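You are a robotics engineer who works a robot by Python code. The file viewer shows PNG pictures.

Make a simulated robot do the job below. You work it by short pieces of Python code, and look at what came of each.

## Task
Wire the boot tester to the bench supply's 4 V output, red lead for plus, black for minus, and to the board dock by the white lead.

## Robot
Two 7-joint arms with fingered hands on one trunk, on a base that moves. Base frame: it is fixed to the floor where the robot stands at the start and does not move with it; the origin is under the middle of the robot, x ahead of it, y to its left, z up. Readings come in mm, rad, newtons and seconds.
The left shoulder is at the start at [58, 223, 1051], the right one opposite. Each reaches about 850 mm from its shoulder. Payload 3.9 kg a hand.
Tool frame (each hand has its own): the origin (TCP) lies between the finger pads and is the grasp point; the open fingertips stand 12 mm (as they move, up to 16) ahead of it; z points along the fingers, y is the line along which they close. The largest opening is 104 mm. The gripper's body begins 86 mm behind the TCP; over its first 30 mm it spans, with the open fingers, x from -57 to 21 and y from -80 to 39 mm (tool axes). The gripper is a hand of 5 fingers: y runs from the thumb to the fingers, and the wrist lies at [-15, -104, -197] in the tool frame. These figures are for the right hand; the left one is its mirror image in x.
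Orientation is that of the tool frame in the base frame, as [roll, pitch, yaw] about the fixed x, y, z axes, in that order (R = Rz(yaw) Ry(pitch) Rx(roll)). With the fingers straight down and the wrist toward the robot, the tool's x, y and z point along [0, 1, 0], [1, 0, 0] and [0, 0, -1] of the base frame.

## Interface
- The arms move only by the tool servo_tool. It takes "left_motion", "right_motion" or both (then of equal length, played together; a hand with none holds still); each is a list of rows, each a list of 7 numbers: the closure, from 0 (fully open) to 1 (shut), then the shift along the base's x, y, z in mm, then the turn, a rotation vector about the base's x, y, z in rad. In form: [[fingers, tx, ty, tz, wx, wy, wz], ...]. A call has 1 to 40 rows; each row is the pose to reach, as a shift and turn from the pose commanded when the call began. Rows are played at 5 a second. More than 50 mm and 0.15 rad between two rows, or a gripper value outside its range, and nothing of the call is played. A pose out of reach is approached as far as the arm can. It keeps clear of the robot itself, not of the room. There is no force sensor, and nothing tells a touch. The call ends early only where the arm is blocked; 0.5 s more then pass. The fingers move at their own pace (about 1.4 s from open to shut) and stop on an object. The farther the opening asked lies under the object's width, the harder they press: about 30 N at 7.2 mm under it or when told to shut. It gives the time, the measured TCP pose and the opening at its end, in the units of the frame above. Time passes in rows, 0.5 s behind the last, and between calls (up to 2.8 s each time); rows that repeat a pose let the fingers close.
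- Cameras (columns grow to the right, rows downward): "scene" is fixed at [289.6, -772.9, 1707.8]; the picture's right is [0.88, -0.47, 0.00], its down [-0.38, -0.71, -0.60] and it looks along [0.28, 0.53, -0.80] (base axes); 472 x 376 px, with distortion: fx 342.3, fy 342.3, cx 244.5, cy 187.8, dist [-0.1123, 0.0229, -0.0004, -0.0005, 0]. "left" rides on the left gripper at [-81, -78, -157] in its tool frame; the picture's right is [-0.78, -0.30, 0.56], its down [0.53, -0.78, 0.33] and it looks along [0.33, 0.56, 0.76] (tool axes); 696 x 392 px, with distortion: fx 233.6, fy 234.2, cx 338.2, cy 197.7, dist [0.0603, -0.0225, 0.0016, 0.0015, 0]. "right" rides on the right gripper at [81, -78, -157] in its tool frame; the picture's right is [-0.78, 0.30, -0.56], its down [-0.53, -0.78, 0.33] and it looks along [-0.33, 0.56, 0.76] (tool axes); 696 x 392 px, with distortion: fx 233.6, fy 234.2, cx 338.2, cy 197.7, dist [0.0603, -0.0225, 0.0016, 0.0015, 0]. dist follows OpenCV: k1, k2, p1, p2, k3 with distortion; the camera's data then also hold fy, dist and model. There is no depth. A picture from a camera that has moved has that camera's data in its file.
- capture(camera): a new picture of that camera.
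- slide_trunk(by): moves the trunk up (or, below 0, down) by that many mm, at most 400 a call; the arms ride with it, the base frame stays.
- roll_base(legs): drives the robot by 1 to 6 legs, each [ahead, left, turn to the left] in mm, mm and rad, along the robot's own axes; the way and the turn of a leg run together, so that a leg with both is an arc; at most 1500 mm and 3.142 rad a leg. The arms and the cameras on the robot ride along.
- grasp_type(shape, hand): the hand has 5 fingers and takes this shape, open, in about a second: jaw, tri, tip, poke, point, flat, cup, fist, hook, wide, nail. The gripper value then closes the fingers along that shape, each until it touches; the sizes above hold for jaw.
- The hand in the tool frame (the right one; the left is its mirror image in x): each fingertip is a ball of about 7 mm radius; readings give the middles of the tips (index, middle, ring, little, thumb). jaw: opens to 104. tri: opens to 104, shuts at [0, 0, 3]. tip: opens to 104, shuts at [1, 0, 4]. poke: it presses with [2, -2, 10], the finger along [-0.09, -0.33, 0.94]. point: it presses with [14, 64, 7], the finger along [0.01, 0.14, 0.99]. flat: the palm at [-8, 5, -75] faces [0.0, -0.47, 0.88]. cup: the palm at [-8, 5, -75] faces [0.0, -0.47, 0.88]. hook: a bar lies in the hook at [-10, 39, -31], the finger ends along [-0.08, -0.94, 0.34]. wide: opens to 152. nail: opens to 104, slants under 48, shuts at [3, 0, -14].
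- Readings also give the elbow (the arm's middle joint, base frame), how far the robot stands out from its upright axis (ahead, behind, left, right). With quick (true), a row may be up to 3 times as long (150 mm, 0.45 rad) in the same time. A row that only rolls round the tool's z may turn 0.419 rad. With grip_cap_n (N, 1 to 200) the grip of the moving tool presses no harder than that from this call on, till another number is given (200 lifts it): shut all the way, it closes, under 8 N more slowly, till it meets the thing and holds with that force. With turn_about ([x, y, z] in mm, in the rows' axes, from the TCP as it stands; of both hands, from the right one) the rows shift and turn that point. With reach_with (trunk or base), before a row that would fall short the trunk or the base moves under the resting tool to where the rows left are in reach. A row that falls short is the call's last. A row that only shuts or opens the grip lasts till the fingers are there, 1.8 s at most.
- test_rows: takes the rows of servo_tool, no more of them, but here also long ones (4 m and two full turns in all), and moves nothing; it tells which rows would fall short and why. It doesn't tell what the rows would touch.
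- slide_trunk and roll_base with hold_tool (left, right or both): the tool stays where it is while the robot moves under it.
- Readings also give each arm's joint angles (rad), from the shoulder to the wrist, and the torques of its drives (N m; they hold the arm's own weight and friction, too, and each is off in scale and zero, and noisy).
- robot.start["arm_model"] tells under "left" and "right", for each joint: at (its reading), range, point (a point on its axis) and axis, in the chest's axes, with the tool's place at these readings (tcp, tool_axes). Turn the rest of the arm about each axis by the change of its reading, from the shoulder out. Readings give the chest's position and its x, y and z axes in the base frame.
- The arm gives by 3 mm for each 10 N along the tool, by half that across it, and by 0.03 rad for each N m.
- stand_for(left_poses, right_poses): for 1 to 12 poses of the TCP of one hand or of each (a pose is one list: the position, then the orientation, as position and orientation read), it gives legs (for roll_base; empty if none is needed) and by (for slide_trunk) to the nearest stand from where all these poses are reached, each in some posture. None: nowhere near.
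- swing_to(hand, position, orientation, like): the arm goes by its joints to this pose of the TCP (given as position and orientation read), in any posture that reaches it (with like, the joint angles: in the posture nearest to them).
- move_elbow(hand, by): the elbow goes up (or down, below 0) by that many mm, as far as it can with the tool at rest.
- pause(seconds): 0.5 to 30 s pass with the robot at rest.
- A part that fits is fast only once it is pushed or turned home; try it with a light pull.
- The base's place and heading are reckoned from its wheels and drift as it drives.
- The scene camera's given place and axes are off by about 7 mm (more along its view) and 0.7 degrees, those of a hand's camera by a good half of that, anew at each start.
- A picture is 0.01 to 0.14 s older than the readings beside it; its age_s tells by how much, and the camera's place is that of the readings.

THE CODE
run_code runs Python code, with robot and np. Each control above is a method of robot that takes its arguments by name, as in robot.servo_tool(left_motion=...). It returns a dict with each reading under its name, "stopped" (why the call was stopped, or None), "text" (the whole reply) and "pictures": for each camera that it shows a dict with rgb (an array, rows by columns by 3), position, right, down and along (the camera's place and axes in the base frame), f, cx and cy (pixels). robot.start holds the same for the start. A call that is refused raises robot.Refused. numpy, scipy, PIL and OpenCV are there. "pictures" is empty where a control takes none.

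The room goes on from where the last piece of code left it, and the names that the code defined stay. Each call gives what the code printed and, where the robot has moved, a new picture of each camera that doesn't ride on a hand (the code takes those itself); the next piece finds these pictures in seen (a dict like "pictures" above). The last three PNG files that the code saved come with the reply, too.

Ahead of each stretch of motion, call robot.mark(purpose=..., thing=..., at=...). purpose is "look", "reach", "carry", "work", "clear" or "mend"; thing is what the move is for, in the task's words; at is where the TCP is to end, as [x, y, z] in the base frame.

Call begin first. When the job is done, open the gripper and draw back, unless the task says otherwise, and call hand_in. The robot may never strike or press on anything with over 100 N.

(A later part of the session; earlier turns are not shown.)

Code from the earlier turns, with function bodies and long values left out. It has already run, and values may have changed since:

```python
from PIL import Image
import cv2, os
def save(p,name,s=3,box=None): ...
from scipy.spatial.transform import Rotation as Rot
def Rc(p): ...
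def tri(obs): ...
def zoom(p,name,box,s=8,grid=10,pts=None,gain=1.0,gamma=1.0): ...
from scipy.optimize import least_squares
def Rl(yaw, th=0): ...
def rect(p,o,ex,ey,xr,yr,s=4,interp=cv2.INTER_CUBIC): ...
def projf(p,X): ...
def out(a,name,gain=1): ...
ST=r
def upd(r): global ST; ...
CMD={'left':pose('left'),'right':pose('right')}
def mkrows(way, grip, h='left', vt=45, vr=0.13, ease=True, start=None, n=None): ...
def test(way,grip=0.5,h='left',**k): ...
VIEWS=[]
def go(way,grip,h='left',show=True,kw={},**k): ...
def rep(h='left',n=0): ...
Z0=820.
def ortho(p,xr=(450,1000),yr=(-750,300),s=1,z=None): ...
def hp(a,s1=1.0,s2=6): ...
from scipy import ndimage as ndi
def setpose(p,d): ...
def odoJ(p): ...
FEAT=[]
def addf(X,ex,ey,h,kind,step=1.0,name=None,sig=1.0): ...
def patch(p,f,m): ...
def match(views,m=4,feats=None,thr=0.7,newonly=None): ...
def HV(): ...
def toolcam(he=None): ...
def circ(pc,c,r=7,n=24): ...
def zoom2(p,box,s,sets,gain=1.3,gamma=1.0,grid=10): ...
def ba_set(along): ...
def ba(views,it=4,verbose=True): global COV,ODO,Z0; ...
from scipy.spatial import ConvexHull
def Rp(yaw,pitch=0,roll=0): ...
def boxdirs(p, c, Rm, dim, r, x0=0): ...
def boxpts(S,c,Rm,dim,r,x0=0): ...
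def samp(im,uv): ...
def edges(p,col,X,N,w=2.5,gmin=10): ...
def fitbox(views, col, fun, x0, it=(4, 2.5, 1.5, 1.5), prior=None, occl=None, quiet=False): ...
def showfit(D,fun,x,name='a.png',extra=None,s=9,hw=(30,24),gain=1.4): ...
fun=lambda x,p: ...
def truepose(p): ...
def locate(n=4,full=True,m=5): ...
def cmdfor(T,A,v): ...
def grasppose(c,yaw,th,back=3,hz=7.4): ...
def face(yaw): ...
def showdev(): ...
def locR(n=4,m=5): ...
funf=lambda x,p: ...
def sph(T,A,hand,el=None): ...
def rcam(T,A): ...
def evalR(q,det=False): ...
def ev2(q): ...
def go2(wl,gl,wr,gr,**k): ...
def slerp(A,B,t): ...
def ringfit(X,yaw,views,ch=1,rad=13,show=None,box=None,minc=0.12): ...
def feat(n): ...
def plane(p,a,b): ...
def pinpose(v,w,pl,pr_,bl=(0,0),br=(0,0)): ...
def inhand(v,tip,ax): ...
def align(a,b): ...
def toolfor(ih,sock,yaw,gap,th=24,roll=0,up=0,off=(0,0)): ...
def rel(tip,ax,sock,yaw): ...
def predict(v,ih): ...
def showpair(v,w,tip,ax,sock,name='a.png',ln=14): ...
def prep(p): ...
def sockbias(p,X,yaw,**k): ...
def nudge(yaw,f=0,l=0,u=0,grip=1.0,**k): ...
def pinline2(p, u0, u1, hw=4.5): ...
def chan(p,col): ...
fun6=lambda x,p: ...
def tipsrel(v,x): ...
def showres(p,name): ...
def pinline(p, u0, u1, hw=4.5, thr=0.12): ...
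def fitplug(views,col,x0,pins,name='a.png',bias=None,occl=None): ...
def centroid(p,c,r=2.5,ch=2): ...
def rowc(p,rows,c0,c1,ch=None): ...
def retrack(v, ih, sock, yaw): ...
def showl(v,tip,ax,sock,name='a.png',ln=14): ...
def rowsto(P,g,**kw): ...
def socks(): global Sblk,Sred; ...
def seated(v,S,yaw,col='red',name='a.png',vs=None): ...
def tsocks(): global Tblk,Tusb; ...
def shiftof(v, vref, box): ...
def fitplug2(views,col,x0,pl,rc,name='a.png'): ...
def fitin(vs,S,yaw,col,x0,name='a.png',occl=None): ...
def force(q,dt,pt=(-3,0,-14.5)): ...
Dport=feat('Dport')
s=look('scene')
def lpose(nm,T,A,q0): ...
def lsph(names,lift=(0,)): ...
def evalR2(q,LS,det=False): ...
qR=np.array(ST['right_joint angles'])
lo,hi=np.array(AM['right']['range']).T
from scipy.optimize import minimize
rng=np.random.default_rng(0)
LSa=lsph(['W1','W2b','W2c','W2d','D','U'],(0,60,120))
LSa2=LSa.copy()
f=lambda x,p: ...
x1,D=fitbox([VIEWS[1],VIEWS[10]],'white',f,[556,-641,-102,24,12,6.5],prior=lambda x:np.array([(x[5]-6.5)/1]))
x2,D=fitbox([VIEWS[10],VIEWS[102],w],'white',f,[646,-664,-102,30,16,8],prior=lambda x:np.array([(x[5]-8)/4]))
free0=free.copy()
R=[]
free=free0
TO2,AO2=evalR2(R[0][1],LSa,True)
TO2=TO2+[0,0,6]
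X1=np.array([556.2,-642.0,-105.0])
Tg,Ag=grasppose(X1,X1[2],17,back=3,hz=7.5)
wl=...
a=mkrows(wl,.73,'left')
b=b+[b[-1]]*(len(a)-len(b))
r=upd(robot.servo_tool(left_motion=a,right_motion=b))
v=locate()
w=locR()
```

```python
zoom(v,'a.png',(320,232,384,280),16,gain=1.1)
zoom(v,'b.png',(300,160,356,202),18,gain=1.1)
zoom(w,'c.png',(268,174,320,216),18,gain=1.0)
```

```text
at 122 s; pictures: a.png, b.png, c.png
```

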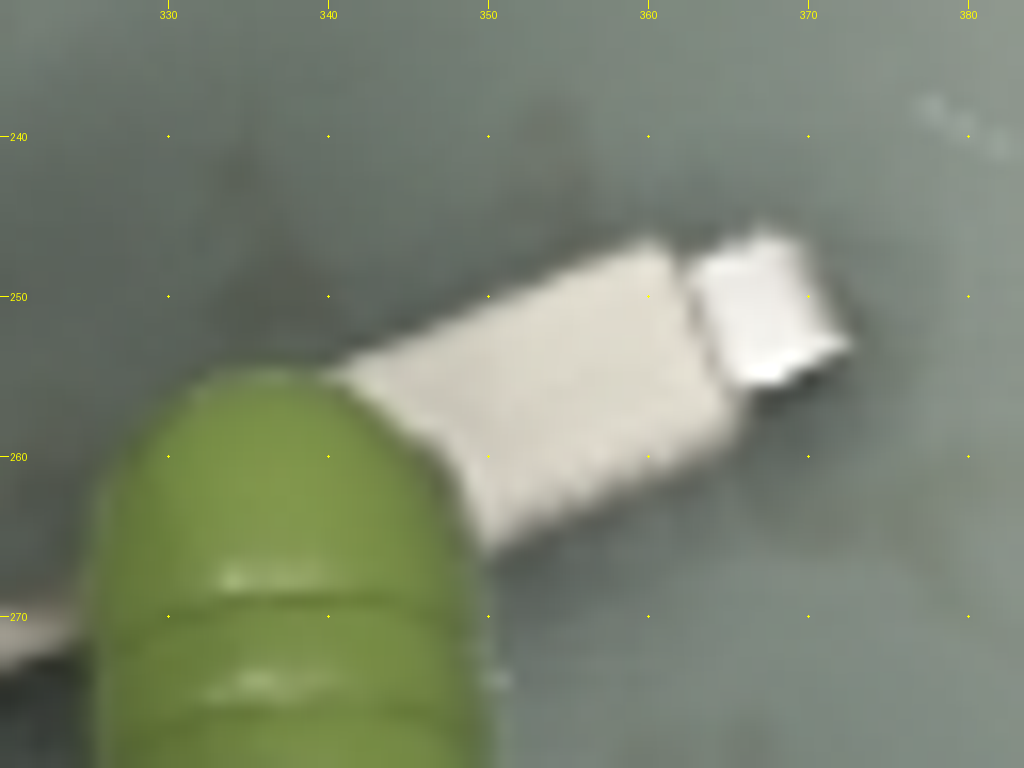

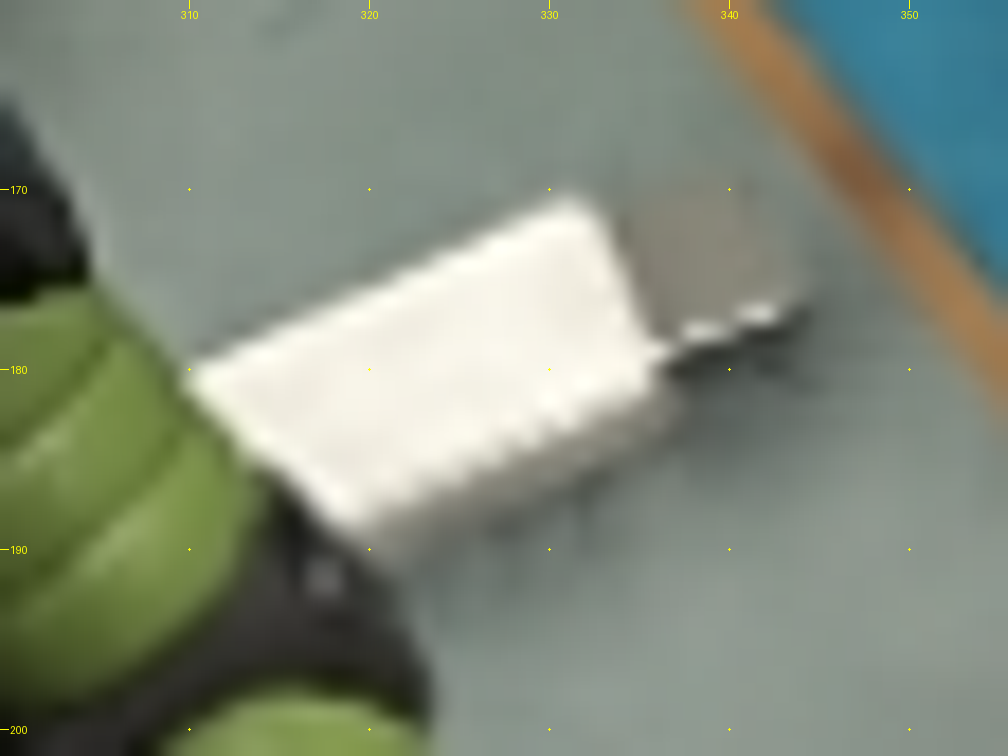

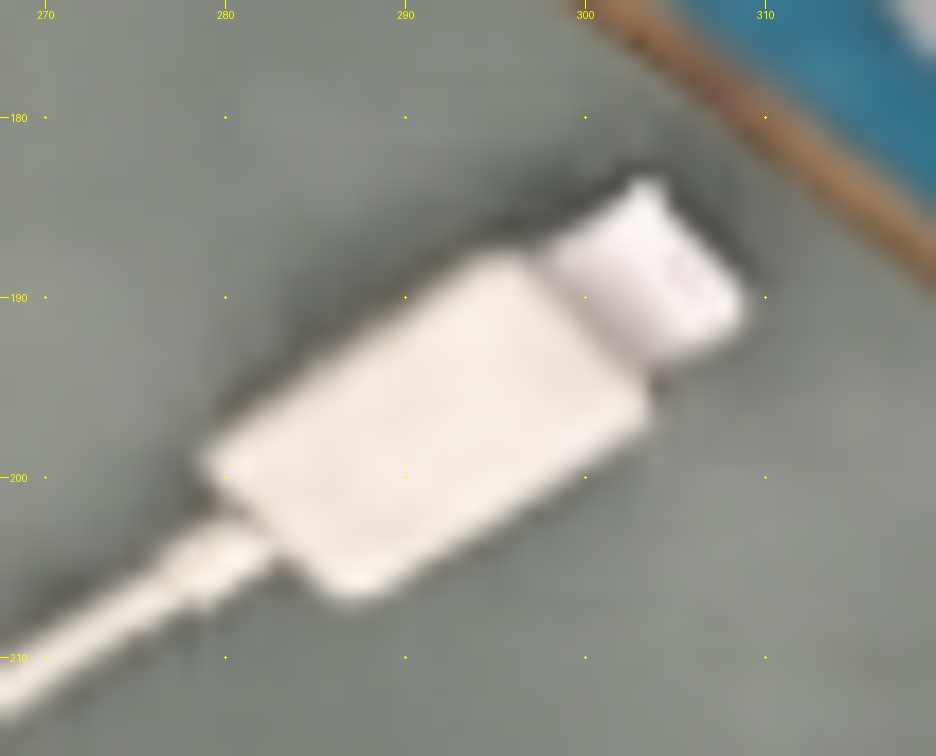

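```python
import time
from scipy.special import ndtr
CS=np.array([[i,j,k] for i in(-1,1) for j in(-1,1) for k in(-1,1)],float)
def sdpoly(U,P):
    a=P;b=np.roll(P,-1,0);e=b-a;d=U[:,None]-a[None];t=np.clip((d*e).sum(2)/(e*e).sum(1),0,1)
    dist=np.linalg.norm(d-t[...,None]*e,axis=2).min(1);cr=e[None,:,0]*d[...,1]-e[None,:,1]*d[...,0]
    ins=(cr>=0).all(1)|(cr<=0).all(1);return np.where(ins,-dist,dist)
SPD=np.array([[np.cos(a),np.sin(a)] for a in np.arange(12)*np.pi/6])
def boxcov(p,U,c,Rm,dim,r,sg):
    h=np.array(dim)/2;r=min(r,h.min()-.05);dv=c-p['position'];dv/=np.linalg.norm(dv);e1=np.cross(dv,Rm[:,0]);e1/=np.linalg.norm(e1);e2=np.cross(dv,e1)
    X=(c+(CS*(h-r))@Rm.T)[:,None]+r*(SPD@np.array([e1,e2]))[None];uv=projf(p,X.reshape(-1,3));sd=sdpoly(U,uv[ConvexHull(uv).vertices])
    cam=Rm.T@(p['position']-c);s=np.sign(cam);W=np.ones((len(U),3));hh=h-r*.3
    for i in range(3):
        for j in range(i+1,3):
            k=3-i-j;a=s*hh;b=a.copy();b[k]*=-1;m=s*hh;m[j]=-m[j]*3;m[k]=0;m[i]*=1.0
            n_=np.zeros(3);n_[j]=-s[j];n_[i]=0;n2=np.zeros(3);n2[i]=-s[i]
            ua,ub,ui,uj=projf(p,c+np.array([a,b,(a+b)/2+n_,(a+b)/2+n2])@Rm.T);d=ub-ua;n=np.array([-d[1],d[0]])/np.linalg.norm(d)
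            if (ui-uj)@n<0:n=-n
            q=ndtr((U-ua)@n/np.hypot(sg,.25*r*np.linalg.norm(projf(p,c+e1)-projf(p,c))));W[:,i]*=q;W[:,j]*=1-q
    W/=W.sum(1,keepdims=True)+1e-9
    return sd,W
def plugparts(c,Rm,dm):
    L_,W_,H_,ls,ws,hs=dm[:6];ax=Rm[:,0]
    return [(c+ax*(ls/2-.5),(ls+1,ws,hs),0.4),(c-ax*L_/2,(L_,W_,H_),1.4),(c-ax*(L_+6),(13,5.4,5.4),2.5)]
def design(p,U,c,Rm,dm,sg,extra=None):
    parts=plugparts(c,Rm,dm);xc=(p['position']-c)@Rm[:,0]
    order=[0,1,2] if xc>0 else ([2,1,0] if xc<-dm[0] else [1,0,2])
    left=np.ones(len(U));cols=[];sds=[];u=(U-U.mean(0))/15
    for k in order:
        sd,W=boxcov(p,U,parts[k][0],Rm,parts[k][1],parts[k][2],sg);cv_=ndtr(-sd/sg);a=cv_*left;left=left*(1-cv_) if k!=order[-1] else left*(1-cv_);sds.append(sd)
        cols+=[a*W[:,i] for i in range(3)]
        if k<2:
            uu=(U-projf(p,parts[k][0]))/15;cols+=[a*W[:,2]*uu[:,0],a*W[:,2]*uu[:,1]]
    sd=np.min(sds,0);ao=np.exp(-np.maximum(sd,0)/2.5);g=U-projf(p,c-Rm[:,0]*5);ua,ub=projf(p,[c,c+Rm[:,0]]);d=(ub-ua)/np.linalg.norm(ub-ua);sn=np.tanh(g@[-d[1],d[0]]/4)
    cols+=[left,left*u[:,0],left*u[:,1],left*sn,left*ao,left*ao*sn]
    if extra is not None: cols+=[left*e for e in extra]
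    return np.array(cols).T,sd
def fingermask(p,dil=2):
    a=np.asarray(p['rgb'],float);g=(a[...,1]>1.3*a[...,2])&(a[...,1]>a[...,0]);g=ndi.binary_opening(g);return ndi.binary_dilation(g,iterations=dil)
def fitusb(views,fun,x0,prior=None,masks=None,name='a.png',band=3.0,sg=0.55,its=3,s=12,gain=1.1,quiet=False):
    x=np.array(x0,float)
    for it in range(its):
        D=[]
        for p in views:
            c,Rm,dm=fun(x,p);u=projf(p,[c+Rm[:,0]*dm[3],c-Rm[:,0]*dm[0]]);lo_=np.maximum(np.floor(u.min(0))-20,0).astype(int);hi_=np.minimum(np.ceil(u.max(0))+20,[695,391]).astype(int)
            xx,yy=np.meshgrid(np.arange(lo_[0],hi_[0]),np.arange(lo_[1],hi_[1]));U=np.c_[xx.ravel(),yy.ravel()].astype(float)
            pr=plugparts(c,Rm,dm);sd=np.min([boxcov(p,U,q[0],Rm,q[1],q[2],sg)[0] for q in pr[:2]],0);ok=(sd<band)&~fingermask(p)[yy.ravel(),xx.ravel()]
            if masks and p['id'] in masks: ok&=masks[p['id']](U)
            U=U[ok];Y=np.asarray(p['rgb'],float)[U[:,1].astype(int),U[:,0].astype(int)];Y=Y@np.array([[.33,.34,.33],[1,-.5,-.5],[0,.7,-.7]]).T*[1,2,2]
            Xd,_=design(p,U,c,Rm,dm,sg);wt=np.ones(len(U))
            for _ in range(3):
                co=np.linalg.solve((Xd.T*wt)@Xd+0.02*np.eye(Xd.shape[1]),(Xd.T*wt)@Y);e=np.linalg.norm(Y-Xd@co,axis=1);sc=np.median(e)*2.5+2;wt=1/(1+(e/sc)**2)
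            D.append((p,U,Y,wt,sc))
        def res(x,full=False):
            r=[];F=[]
            for p,U,Y,wt,sc in D:
                Xd,_=design(p,U,*fun(x,p),sg);co=np.linalg.solve((Xd.T*wt)@Xd+0.02*np.eye(Xd.shape[1]),(Xd.T*wt)@Y)
                r.append(((Y-Xd@co)*np.sqrt(wt)[:,None]/sc).ravel());F.append(Xd@co)
            if full: return F
            return np.concatenate(r+[prior(x) if prior else np.zeros(0)])
        o=least_squares(res,x,diff_step=None,jac=lambda x:np.array([(res(x+0.02*e)-res(x-0.02*e))/0.04 for e in np.eye(len(x))]).T,max_nfev=8);x=o.x
    if not quiet: print('x',x.round(2),'\n sd',np.sqrt(np.diag(np.linalg.pinv(o.jac.T@o.jac))).round(2),'sc',[round(d[4],1) for d in D])
    if name:
        ims=[]
        for (p,U,Y,wt,sc),F in zip(D,res(x,True)):
            c,Rm,dm=fun(x,p);m=np.round(projf(p,c-Rm[:,0]*8)[0]).astype(int);box=(m[0]-28,m[1]-19,m[0]+28,m[1]+19)
            pts=np.vstack([projf(p,boxpts(boxdirs(p,q[0],Rm,q[1],q[2]),q[0],Rm,q[1],q[2])) for q in plugparts(c,Rm,dm)[:2]])
            q=dict(p);a=np.asarray(p['rgb'],float).copy()*.3;a[U[:,1].astype(int),U[:,0].astype(int)]=(F/[1,2,2])@np.linalg.inv(np.array([[.33,.34,.33],[1,-.5,-.5],[0,.7,-.7]]).T);q['rgb']=np.clip(a,0,255)
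            ims.append(np.vstack([np.array(zoom2(p,box,s,[(pts,(255,0,255))],gain=gain,grid=0)),np.array(zoom2(q,box,s,[],gain=gain,grid=0))]))
        Image.fromarray(np.hstack(ims)).save(name)
    return x
fu=lambda x,p:(np.array([x[0],x[1],Z0+x[3]]),Rp(x[2]),x[4:10])
c1=np.array([556.2,-642.0])+12*Rp(-105)[:2,0]
t=time.time()
y1=fitusb([v,VIEWS[10]],fu,[*c1,-105,3.3,24,12,6.5,7,8.4,2.6],prior=lambda x:np.array([(x[3]-x[6]/2)/.5,(x[6]-6.5)/1,(x[9]-2.6)/.5]),s=11);print(time.time()-t)
c2=np.array([645.6,-665.7])+14.2*Rp(-105)[:2,0]
y2=fitusb([v,w,VIEWS[102],VIEWS[10]],fu,[*c2,-105,4,28.5,16,8,10,12,4.5],prior=lambda x:np.array([(x[3]-x[6]/2)/.5,(x[6]-8)/2,(x[9]-4.5)/.5]),name='b.png',s=8,masks={v['id']:lambda U:U[:,0]-321-(U[:,1]-190)*.9>0})
```

```text
x [ 553.2  -654.38 -105.      2.31   25.09   12.37    5.22    6.18    8.22    2.44] 
 sd [0.04 0.07 0.11 0.16 0.1  0.09 0.29 0.13 0.07 0.37] sc [np.float64(10.3), np.float64(9.5)]
9.497641801834106
x [ 641.77 -679.35 -105.19    4.28   29.74   16.37    7.54    8.18   11.98    3.67] 
 sd [0.03 0.04 0.09 0.09 0.07 0.06 0.19 0.08 0.07 0.27] sc [np.float64(12.0), np.float64(15.6), np.float64(14.3), np.float64(13.0)]
at 122 s; pictures: a.png, b.png
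```

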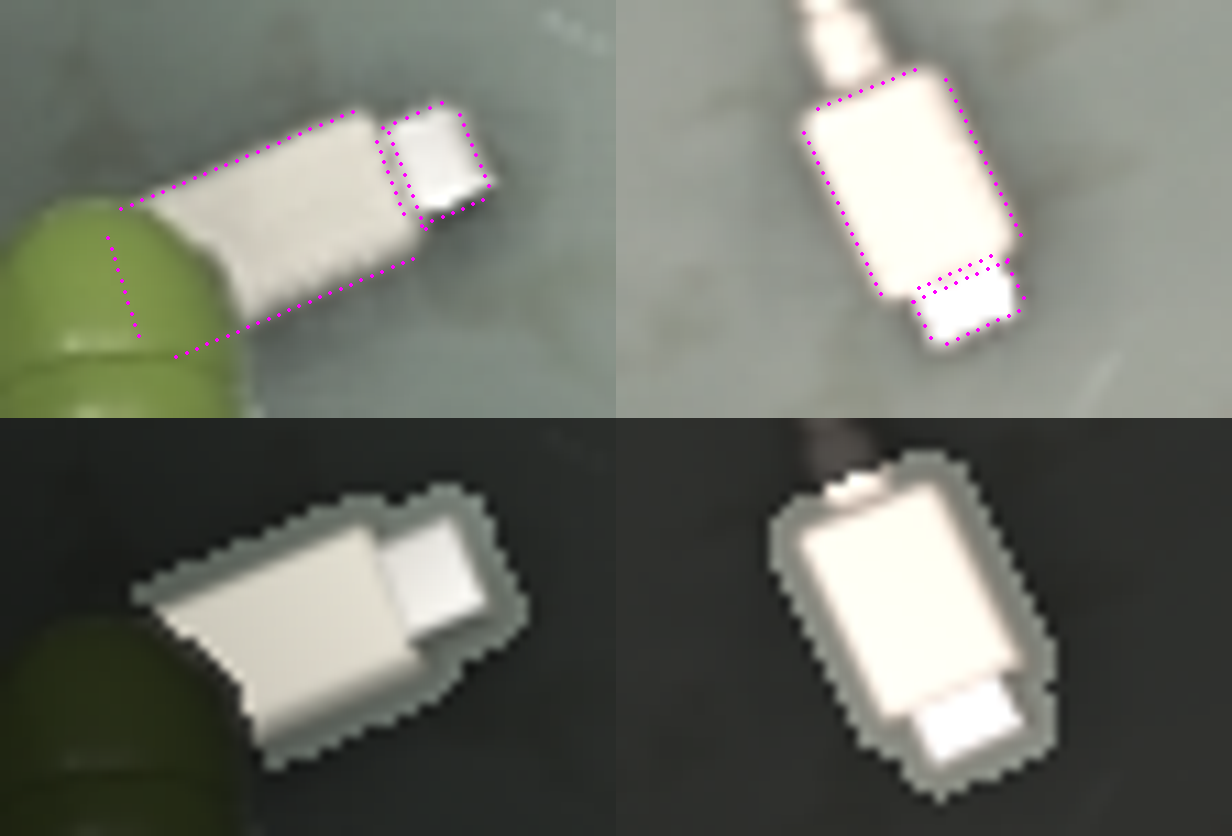

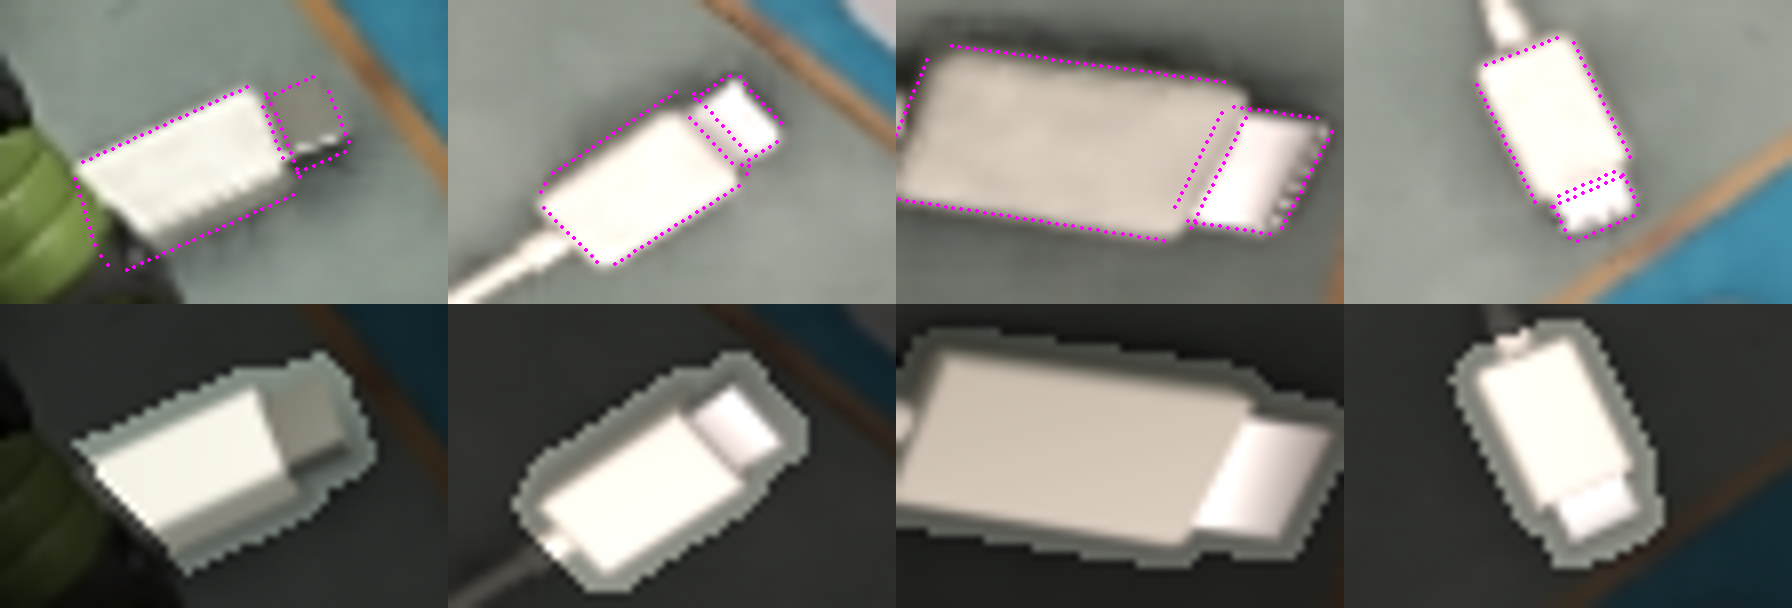

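```python
X1=np.r_[y1[:2]-12.5*Rp(y1[2])[:2,0],y1[2]]
d1=Rp(X1[2])[:,0];A=Rot.from_rotvec(d1*np.radians(1.5)).as_matrix()@Rl(X1[2],17)
T=np.array([X1[0],X1[1],Z0+7.5])-2.5*d1-A@np.array([-3.0,-0.3,-14.6])
Tc,Ac=cmdfor(T,A,v);print(Tc)
go([(Tc,Ac)],.75,vt=16)
v=locate();tipsrel(v,X1);print(force(ST['left_joint angles'],np.array(ST['left_joint torques'])-[14.03,-0.52,5.61,1.17,-0.72,0.72,-0.16]))
y=fitusb([v],lambda x,p:(np.array([x[0],x[1],Z0+x[3]]),Rp(x[2]),x[4:10]),y1,prior=lambda x:np.r_[(x[3]-2.8)/.3,(x[4:]-[25,12.2,6,6.5,8.3,2.5])/[1,1,1,1,1,.4]],s=16)
```

```text
[ 557.247 -640.722  789.004]
4 rows t 123.2 pos [ 556.  -640.1  793.7] err [-1.2  0.6  4.7] rot err deg [ 0.11 -0.03  0.  ] open 26.1 
  q [1.665, -0.024, -1.784, 1.957, 0.726, -1.093, 1.721] elbow [474.0, -242.9, 1028.9] 
  tips [[-2.0, 19.8, -13.2], [7.7, -3.3, -46.8], [25.0, -7.2, -54.8], [35.8, -8.0, -62.7], [-3.0, -20.4, -15.1]] 
  tau [12.66, -3.16, 3.66, 0.99, -0.5, 0.32, -0.19]
Z0 799.74 +- 0.4 HE [ 1.97 -0.81 11.62] [-0.44  0.21 -0.29] sd [0.2  0.25 0.36] | R [ 1.15  4.84 -4.49] [-0.22  0.05 -0.26] ODO [-5.418 -8.012  0.01 ]
  113 left (41, 0.07) [-0.77 -0.03  0.04] [0.01 0.02 0.06] sd [0.34 0.38 0.43]
true-cmd [-1.54 -0.95  5.77] [ 0.13 -0.11 -0.05] true [ 555.71 -641.68  794.77]
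tips rel plug (ahead,left,height) [array([-2.2, 18.5,  8.8]), array([ -2. , -21.7,   9.7])]
(array([ 3.6, -5. , -7. ]), array([-0.71,  0.77,  0.39,  0.02,  0.07,  0.96,  0.06]))
x [ 553.1  -654.7  -105.34    2.83   25.48   12.67    4.93    6.      8.57    2.14] 
 sd [0.16 0.08 0.15 0.3  0.11 0.08 0.15 0.16 0.14 0.29] sc [np.float64(12.1)]
at 123 s; pictures: scene, a.png
```

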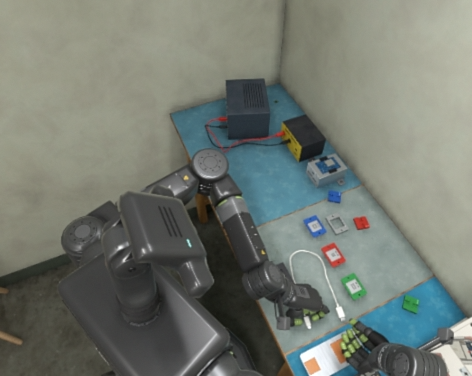

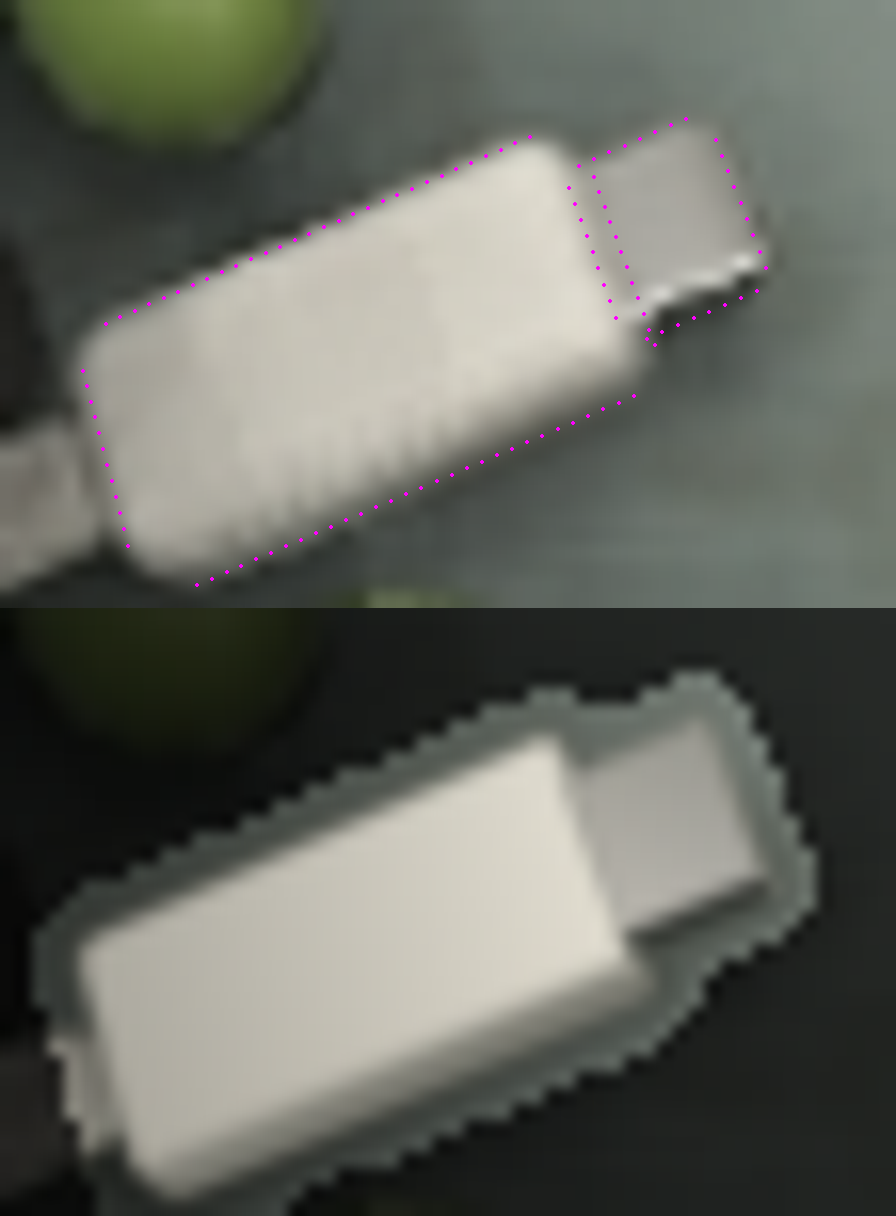

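```python
vmat=v;T0=CMD['left'][0];E=T0+Rp(X1[2])@[0,0.8,0]
rowsto([E,E,E,E],[.81,.88,1,1],grip_cap_n=15)
v=locate();tipsrel(v,X1)
DM1=np.array([25.3,12.4,5.4,6.2,8.4,2.4])
f6=lambda x,p:(x[:3],Rp(*x[3:6]),DM1)
x0=np.r_[y[:2],Z0+2.8,y[2],0,0]
z=fitusb([v],f6,x0,prior=lambda x:np.r_[(x[2]-x0[2])/1.0,x[4]/3,x[5]/5],s=16)
```

```text
4 rows t 125.2 pos [ 556.8 -641.1  792.5] err [-1.2 -0.2  3.5] rot err deg [ 0.22 -0.06  0.  ] open 9.4 
  q [1.665, -0.026, -1.784, 1.955, 0.726, -1.093, 1.723] elbow [475.8, -245.1, 1030.0] 
  tips [[-3.4, 10.7, -14.4], [7.5, -3.1, -57.8], [24.7, -5.2, -63.1], [36.2, -6.5, -68.8], [-2.7, -12.7, -16.0]] 
  tau [13.45, -2.98, 4.97, 1.67, -0.34, 0.44, -0.2]
Z0 799.77 +- 0.39 HE [ 2.02 -0.82 11.56] [-0.44  0.21 -0.29] sd [0.2  0.25 0.36] | R [ 1.16  4.77 -4.54] [-0.22  0.05 -0.26] ODO [-5.373 -8.098  0.01 ]
  114 left (41, 0.07) [-1.01  0.06  0.44] [0.02 0.02 0.06] sd [0.32 0.37 0.43]
true-cmd [-1.14 -1.53  5.09] [ 0.15 -0.12 -0.01] true [ 556.88 -642.46  794.09]
tips rel plug (ahead,left,height) [array([-0.8, 10.7,  9.4]), array([ -2. , -12.7,  10. ])]
x [ 552.36 -654.67  803.19 -104.81    2.52   -0.04] 
 sd [0.32 0.06 0.59 0.44 0.86 0.89] sc [np.float64(12.4)]
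at 125 s; pictures: scene, a.png
```

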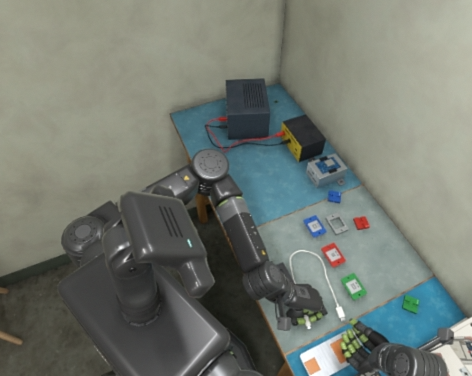

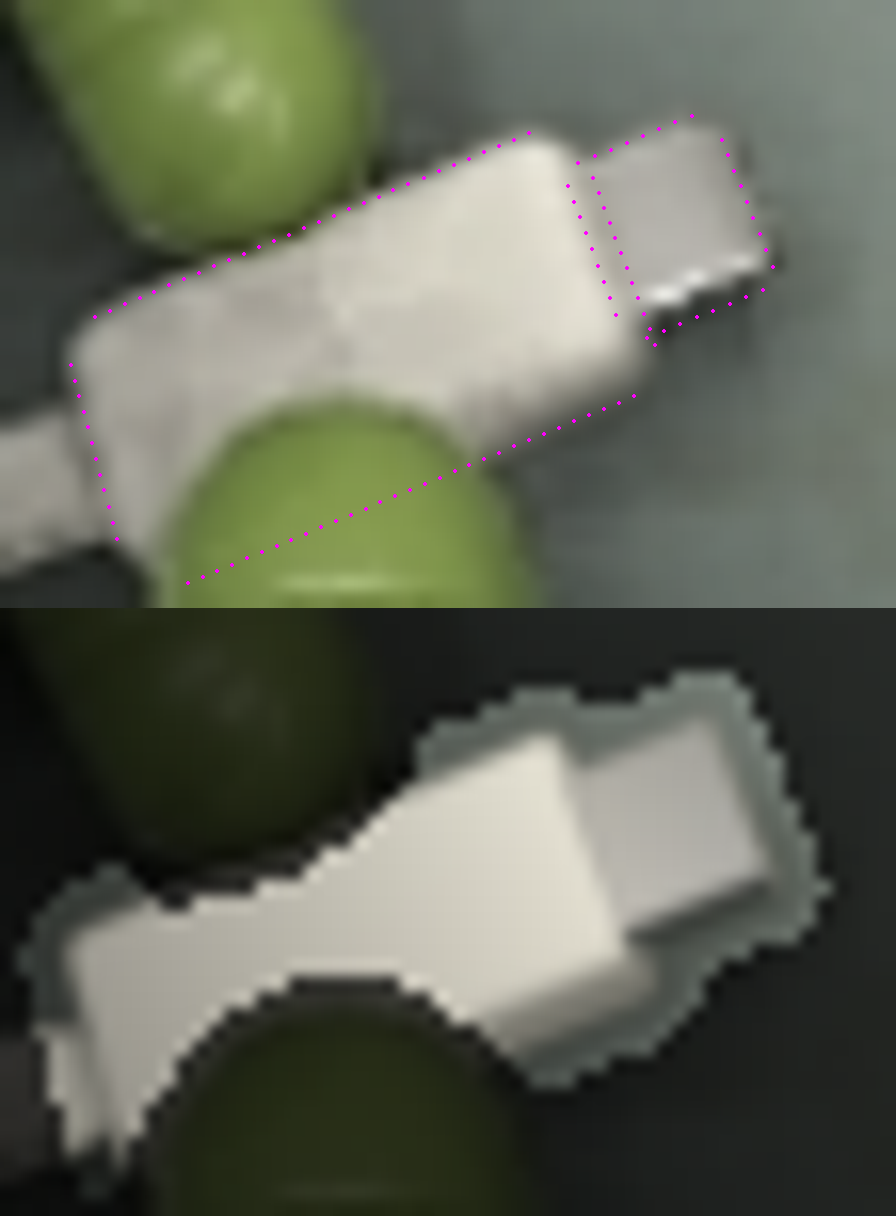

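```python
vref=v;IHm=inhand(v,z[:3],Rp(*z[3:6]));print(IHm[0])
robot.mark(purpose='carry',thing='white lead',at=[800,-257,831])
T0=CMD['left'][0]
rowsto([T0+[0,0,5],T0+[0,0,13],T0+[1,3,23],T0+[4,12,38],T0+[9,28,55],T0+[13,42,66]],[1]*6)
v=locate();w=locR();print(shiftof(v,vref,(328,218,366,246)))
c_,R_=predict(v,IHm)
def showusb(v,w,c_,R_,dm,name='a.png',s=13,hw=(30,22),gain=1.1):
    ims=[]
    for p in (v,w):
        m=np.round(projf(p,c_-R_[:,0]*6)[0]).astype(int)
        pts=np.vstack([projf(p,boxpts(boxdirs(p,q[0],R_,q[1],q[2]),q[0],R_,q[1],q[2])) for q in plugparts(c_,R_,dm)[:2]])
        ims.append(np.array(zoom2(p,(m[0]-hw[0],m[1]-hw[1],m[0]+hw[0],m[1]+hw[1]),s,[(pts,(255,0,255))],gain=gain)))
    Image.fromarray(np.hstack(ims)).save(name)
showusb(v,w,c_,R_,DM1);save(w,'b.png',2)
```

```text
[-15.041  -0.893  -5.008]
6 rows t 126.8 pos [ 570.6 -599.6  856. ] err [-0.4 -0.7  1. ] rot err deg [ 0.13  0.03 -0.07] open 8.6 
  q [1.782, 0.115, -1.677, 2.026, 0.916, -1.079, 1.599] elbow [459.8, -198.1, 1073.3] 
  tips [[-3.4, 10.7, -14.4], [9.1, -2.4, -58.9], [24.9, -4.1, -65.1], [37.3, -5.9, -70.6], [-2.7, -12.7, -16.0]] 
  tau [15.37, -2.72, 6.05, 0.85, -0.83, 0.73, -0.06]
Z0 799.77 +- 0.39 HE [ 2.01 -0.8  11.54] [-0.44  0.21 -0.3 ] sd [0.19 0.25 0.36] | R [ 1.2   4.79 -4.55] [-0.22  0.05 -0.26] ODO [-5.375 -8.085  0.01 ]
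  115 left (44, 0.08) [0.01 0.36 0.13] [-0.11  0.03  0.07] sd [0.32 0.37 0.4 ]
true-cmd [-0.81 -1.42  1.67] [ 0.18 -0.05 -0.07] true [ 570.21 -600.35  856.68]
Z0 799.82 +- 0.39 HE [ 1.99 -0.81 11.51] [-0.44  0.21 -0.29] sd [0.19 0.25 0.36] | R [ 1.13  4.82 -4.54] [-0.22  0.05 -0.26] ODO [-5.356 -8.068  0.01 ]
  116 right (96, 0.12) [ 0.55  0.33 -0.4 ] [0.04 0.02 0.04] sd [0.34 0.33 0.44]
(np.float64(0.2), np.float64(0.5), 0.87)
at 127 s; pictures: scene, a.png, b.png
```

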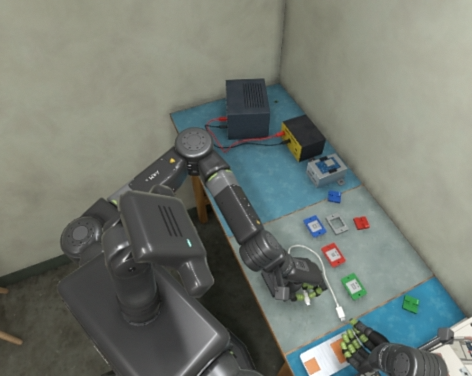

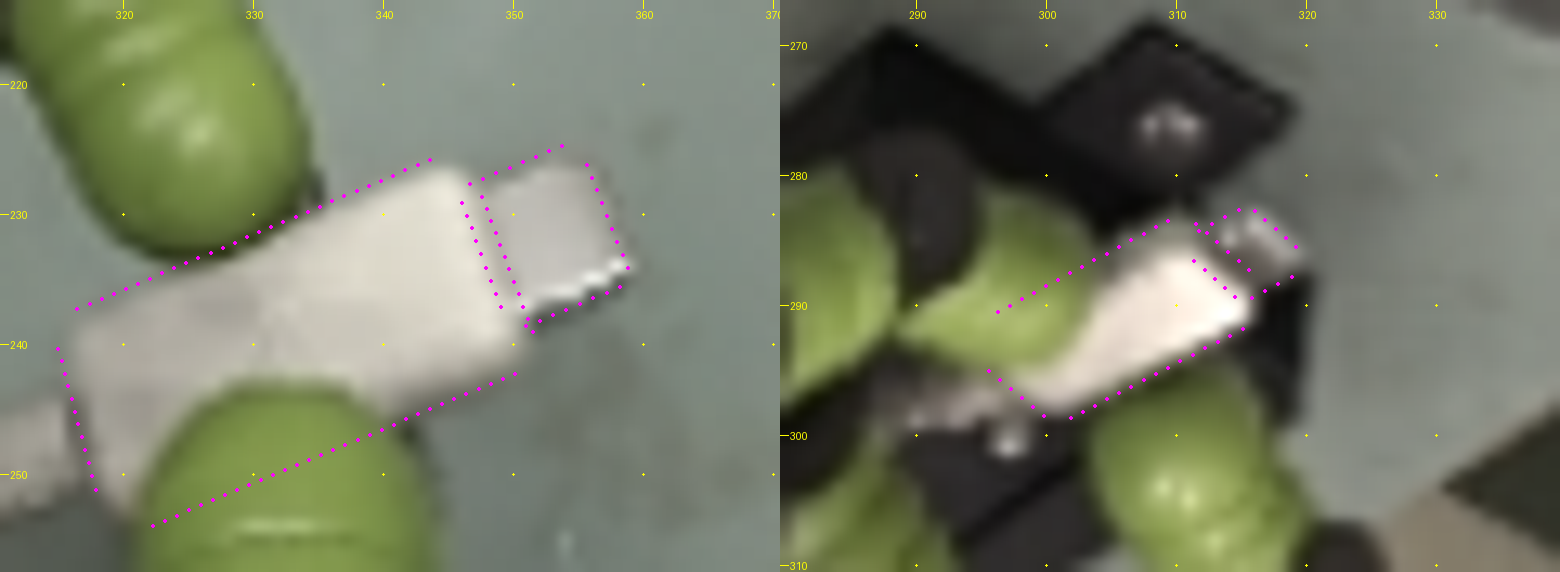

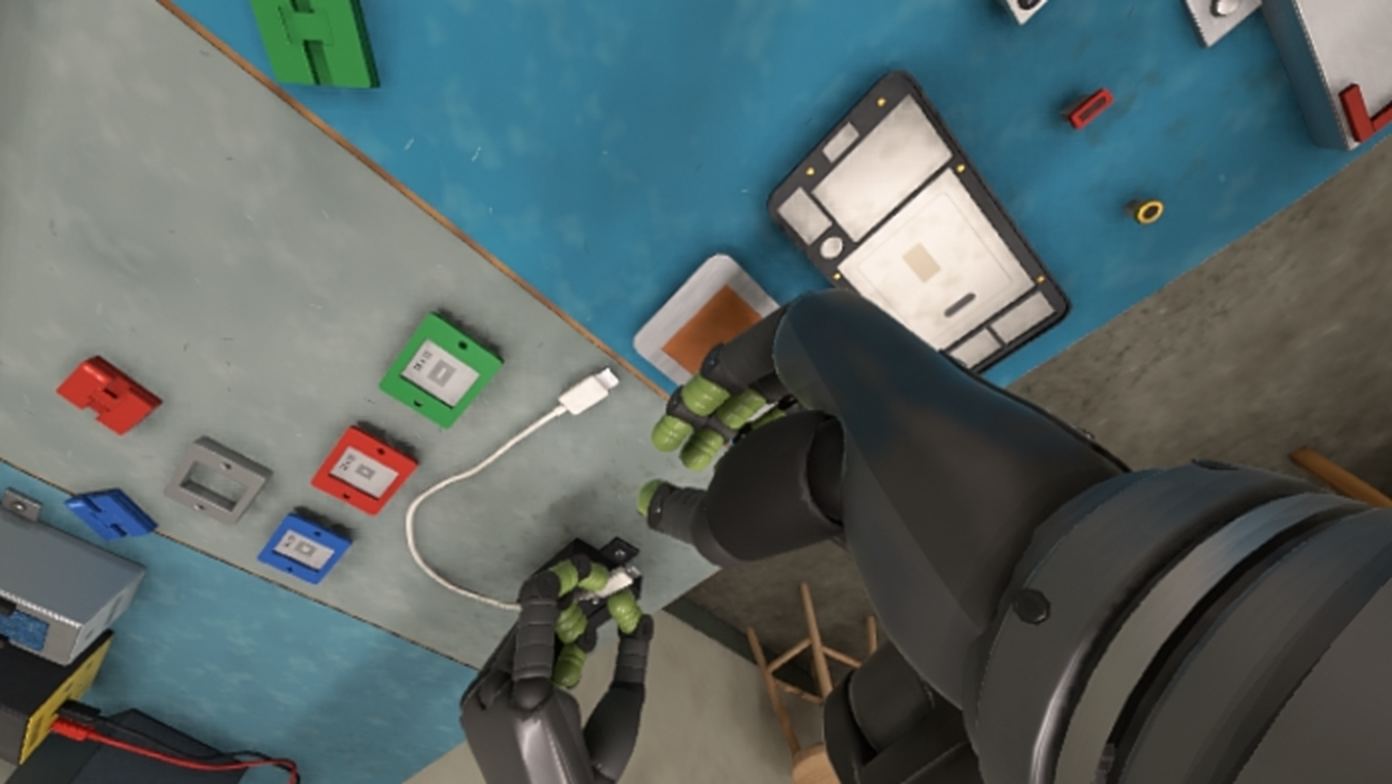

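```python
def eul(R_): e=Rot.from_matrix(R_).as_euler('xyz',degrees=True);return np.array([e[2],e[1],e[0]])
def fitheld(v,w,IHm,dm,name='a.png',masks=None,ps=(1.5,1.5,1.5,4,4,4),**k):
    c_,R_=predict(v,IHm);x0=np.r_[c_,eul(R_),0,0]
    vs=[v]+([w] if w is not None else [])
    z=fitusb(vs,lambda x,p:(x[:3],Rp(*x[3:6]),dm),x0[:6],prior=lambda x:(x-x0[:6])/ps,name=name,masks=masks,**k)
    ih=inhand(v,z[:3],Rp(*z[3:6]));print('in hand',ih[0].round(2),'ypr rel',eul(Rl(0,17)@ih[1]).round(1));return ih
IH1=fitheld(v,w,IHm,DM1,s=13)
DV=[4,7,8,11,28,30,32,33,62,64,65]
DP=ringfit(Dport-[0,0,1.6],-4,[VIEWS[i] for i in DV],box=(9,6),show='b.png')
print([ (k,np.round(feat(k),1)) for k in FEAT if isinstance(k,str) and k[0] in 'DT'] if isinstance(FEAT,dict) else type(FEAT))
```

```text
x [ 565.57 -612.56  864.71 -103.28    4.97   -1.06] 
 sd [0.09 0.05 0.15 0.36 0.59 0.81] sc [np.float64(11.7), np.float64(29.1)]
in hand [-14.78  -1.    -3.97] ypr rel [ 1.8  4.7 -2.7]
centre [ 827.13 -258.39  841.71] h 41.9 [(4, [-0.01, -0.11], 3.9), (7, [-0.05, -0.0], 3.6), (8, [-0.03, -0.02], 3.5), (11, [0.04, -0.03], 3.6), (28, [0.0, -0.02], 3.7), (30, [0.04, -0.06], 3.7), (32, [0.37, -0.76], 3.7), (33, [0.03, -0.01], 3.7), (62, [0.09, -0.01], 3.7), (64, [0.04, 0.06], 3.6), (65, [0.03, -0.01], 3.6)]
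<class 'list'>
at 127 s; pictures: a.png, b.png
```

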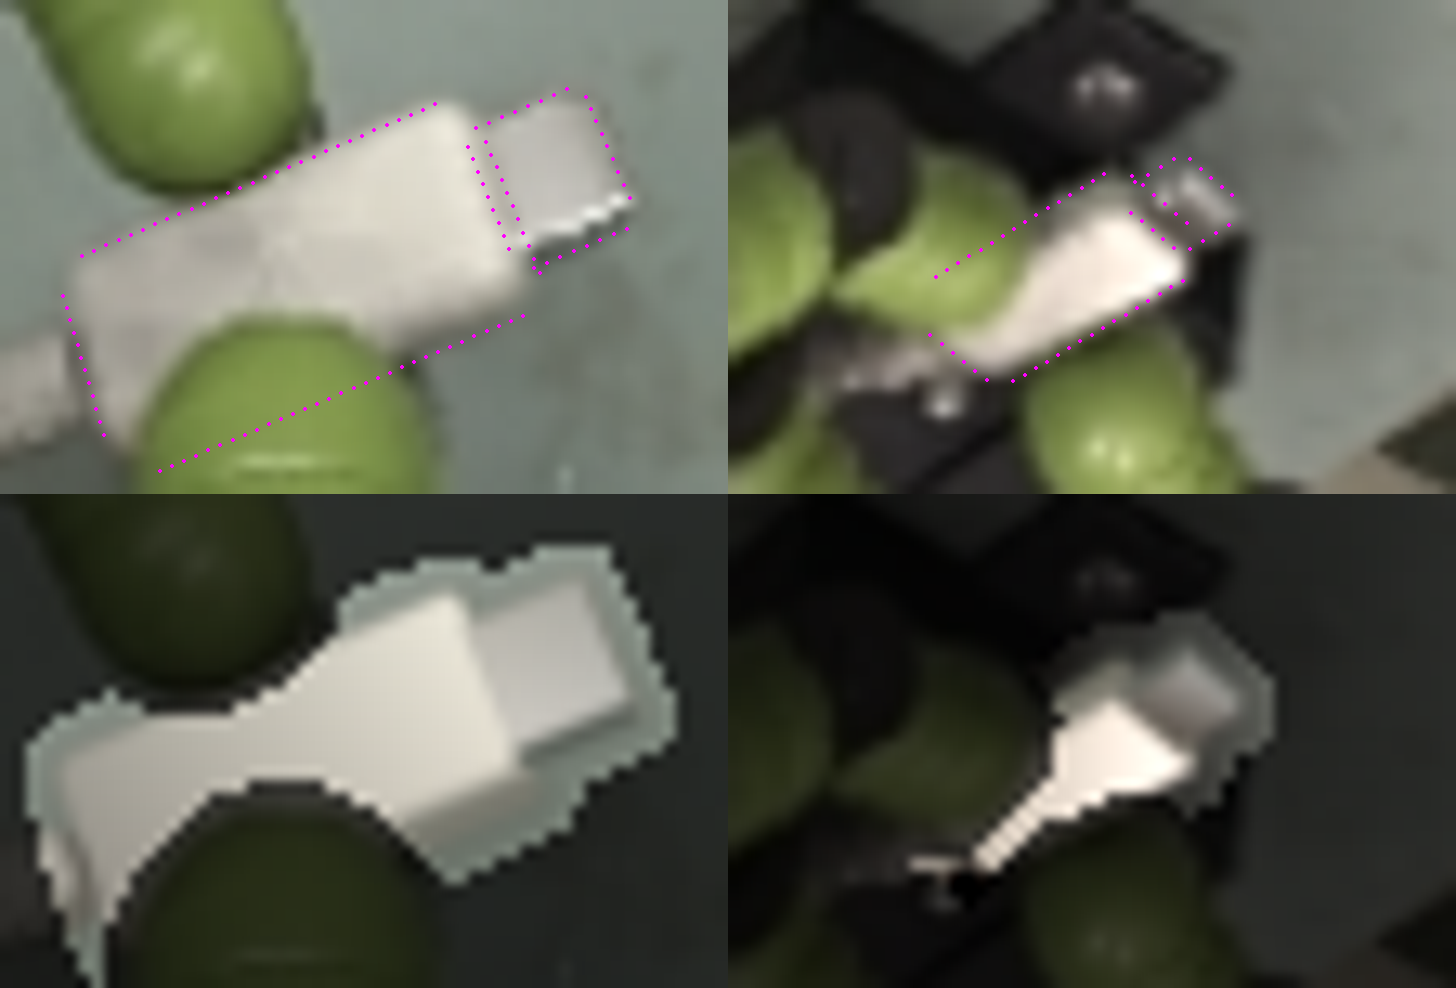

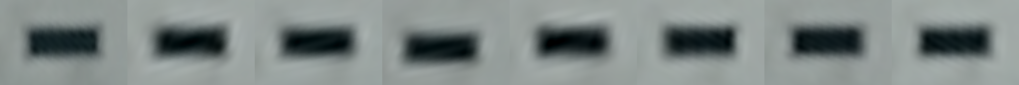

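```python
def faceyaw(X,ids,xr,yr,y0):
    def cost(a):
        ex,ey=face(a[0]);n=np.cross(ex,ey);I=[]
        for i in ids:
            g=rect(VIEWS[i],X+n*a[1],ex,ey,xr,yr,3)[...,1];g=cv2.GaussianBlur(g,(0,0),2.2)-cv2.GaussianBlur(g,(0,0),8);I.append((g/g.std()).ravel())
        return -np.corrcoef(I).mean()
    o=minimize(cost,[y0,0],method='Nelder-Mead',options=dict(initial_simplex=[[y0,0],[y0+1,0],[y0,.5]],xatol=.02));print(ids,o.x.round(2),round(o.fun,3));return o.x
for ids in ([7,8,30,65],[8,28,33],[11,62,64],[8,4,30]): faceyaw(DP,ids,(-29,29),(-25,5),-4)
ex,ey=face(-4)
out(np.hstack([rect(VIEWS[i],np.array([827,-258,855.]),Rp(-4)[:,0],Rp(-4)[:,1],(-20,120),(-55,55),5) for i in (4,30)]),'a.png',1.3)
```

```text
[7, 8, 30, 65] [-3.54 -0.34] -0.976
[8, 28, 33] [-2.95 -0.21] -0.957
[11, 62, 64] [-3.45 -0.19] -0.931
[8, 4, 30] [-3.43 -0.3 ] -0.951
at 127 s; pictures: a.png
```

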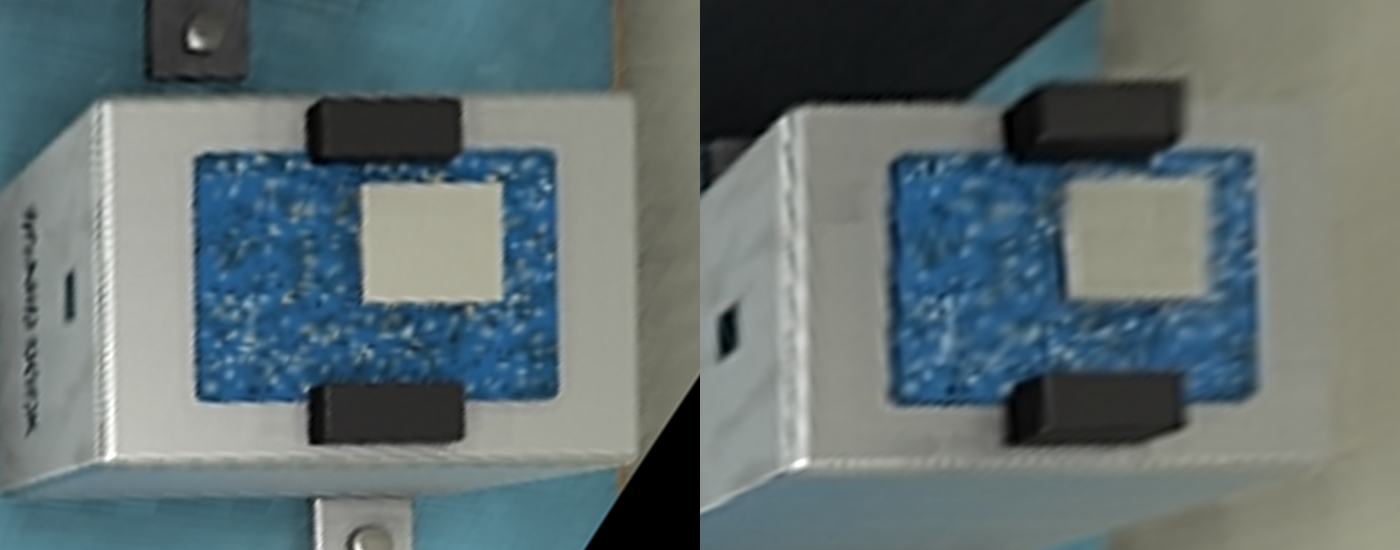

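```python
DY=-3.4
def usbtool(ih,S,yaw,gap,ls,off=(0,0),dpr=(0,0,0)):
    A=Rp(yaw+dpr[0],dpr[1],dpr[2])@ih[1].T;return S+Rp(yaw)@[-gap-ls,off[0],off[1]]-A@ih[0],A
def usbrel(c_,R_,S,yaw,ls):
    M_=Rp(yaw);e=M_.T@(c_+R_[:,0]*ls-S);print('tip rel port (ahead,left,up)',e.round(2),'yaw,pitch(down),roll',eul(M_.T@R_).round(1));return e
T,A=usbtool(IH1,DP,DY,18,6.3,dpr=(0,1.2,0));Tc,Ac=cmdfor(T,A,v)
way=[(np.array([605,-490,888.]),Rl(-84,17)),(np.array([680,-320,890.]),Rl(-38,17)),(Tc+[-28,0,18],slerp(Rl(-38,17),Ac,.88)),(Tc,Ac)]
t=test(way,1.0,vt=38,vr=0.11)
robot.mark(purpose='carry',thing='white lead',at=[float(t) for t in Tc])
if 'every row is in reach' in t['text']:
    vref=v;go(way,1.0,vt=38,vr=0.11)
    v=locate();w=locR();print(shiftof(v,vref,(328,218,366,246)))
    c_,R_=predict(v,IH1);usbrel(c_,R_,DP,DY,6.3);showusb(v,w,c_,R_,DM1);save(v,'b.png',2);save(w,'c.png',2)
```

```text
17 rows: every row is in reach
left fingertips at the last pose, as now bent (base frame): [[790.0, -243.0, 848.0], [762.0, -255.0, 885.0], [744.0, -256.0, 885.0], [731.0, -257.0, 885.0], [787.0, -267.0, 848.0]]
17 rows t 130.8 pos [ 791.1 -251.5  833.7] err [-0.3  1.5  2.5] rot err deg [ 0.26  0.08 -0.08] open 8.6 
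  q [1.745, 0.176, -1.745, 1.215, 0.89, -1.585, 2.337] elbow [452.3, -181.3, 1055.4] 
  tips [[-3.4, 10.7, -14.4], [9.1, -2.4, -58.9], [24.9, -4.1, -65.1], [37.3, -5.9, -70.6], [-2.7, -12.7, -16.0]] 
  tau [19.81, -2.3, 4.05, 0.53, -1.06, 0.31, -0.09]
Z0 799.85 +- 0.39 HE [ 2.02 -0.8  11.49] [-0.44  0.21 -0.29] sd [0.19 0.25 0.35] | R [ 1.14  4.87 -4.54] [-0.22  0.05 -0.26] ODO [-5.328 -8.037  0.01 ]
  117 left (41, 0.13) [ 0.93  0.06 -0.37] [-0.03  0.04  0.03] sd [0.24 0.25 0.39]
true-cmd [0.2  0.58 2.37] [ 0.21  0.18 -0.05] true [ 791.64 -252.39  833.58]
Z0 799.9 +- 0.39 HE [ 1.99 -0.81 11.46] [-0.44  0.21 -0.29] sd [0.19 0.25 0.35] | R [ 1.09  4.9  -4.54] [-0.22  0.05 -0.26] ODO [-5.323 -8.039  0.01 ]
  118 right (81, 0.1) [ 0.45  0.13 -0.27] [0.01 0.02 0.  ] sd [0.32 0.33 0.43]
(np.float64(0.6), np.float64(0.0), 0.75)
tip rel port (ahead,left,up) [-17.02   2.04   0.49] yaw,pitch(down),roll [0.  1.4 0. ]
at 131 s; pictures: scene, a.png, b.png, c.png
```

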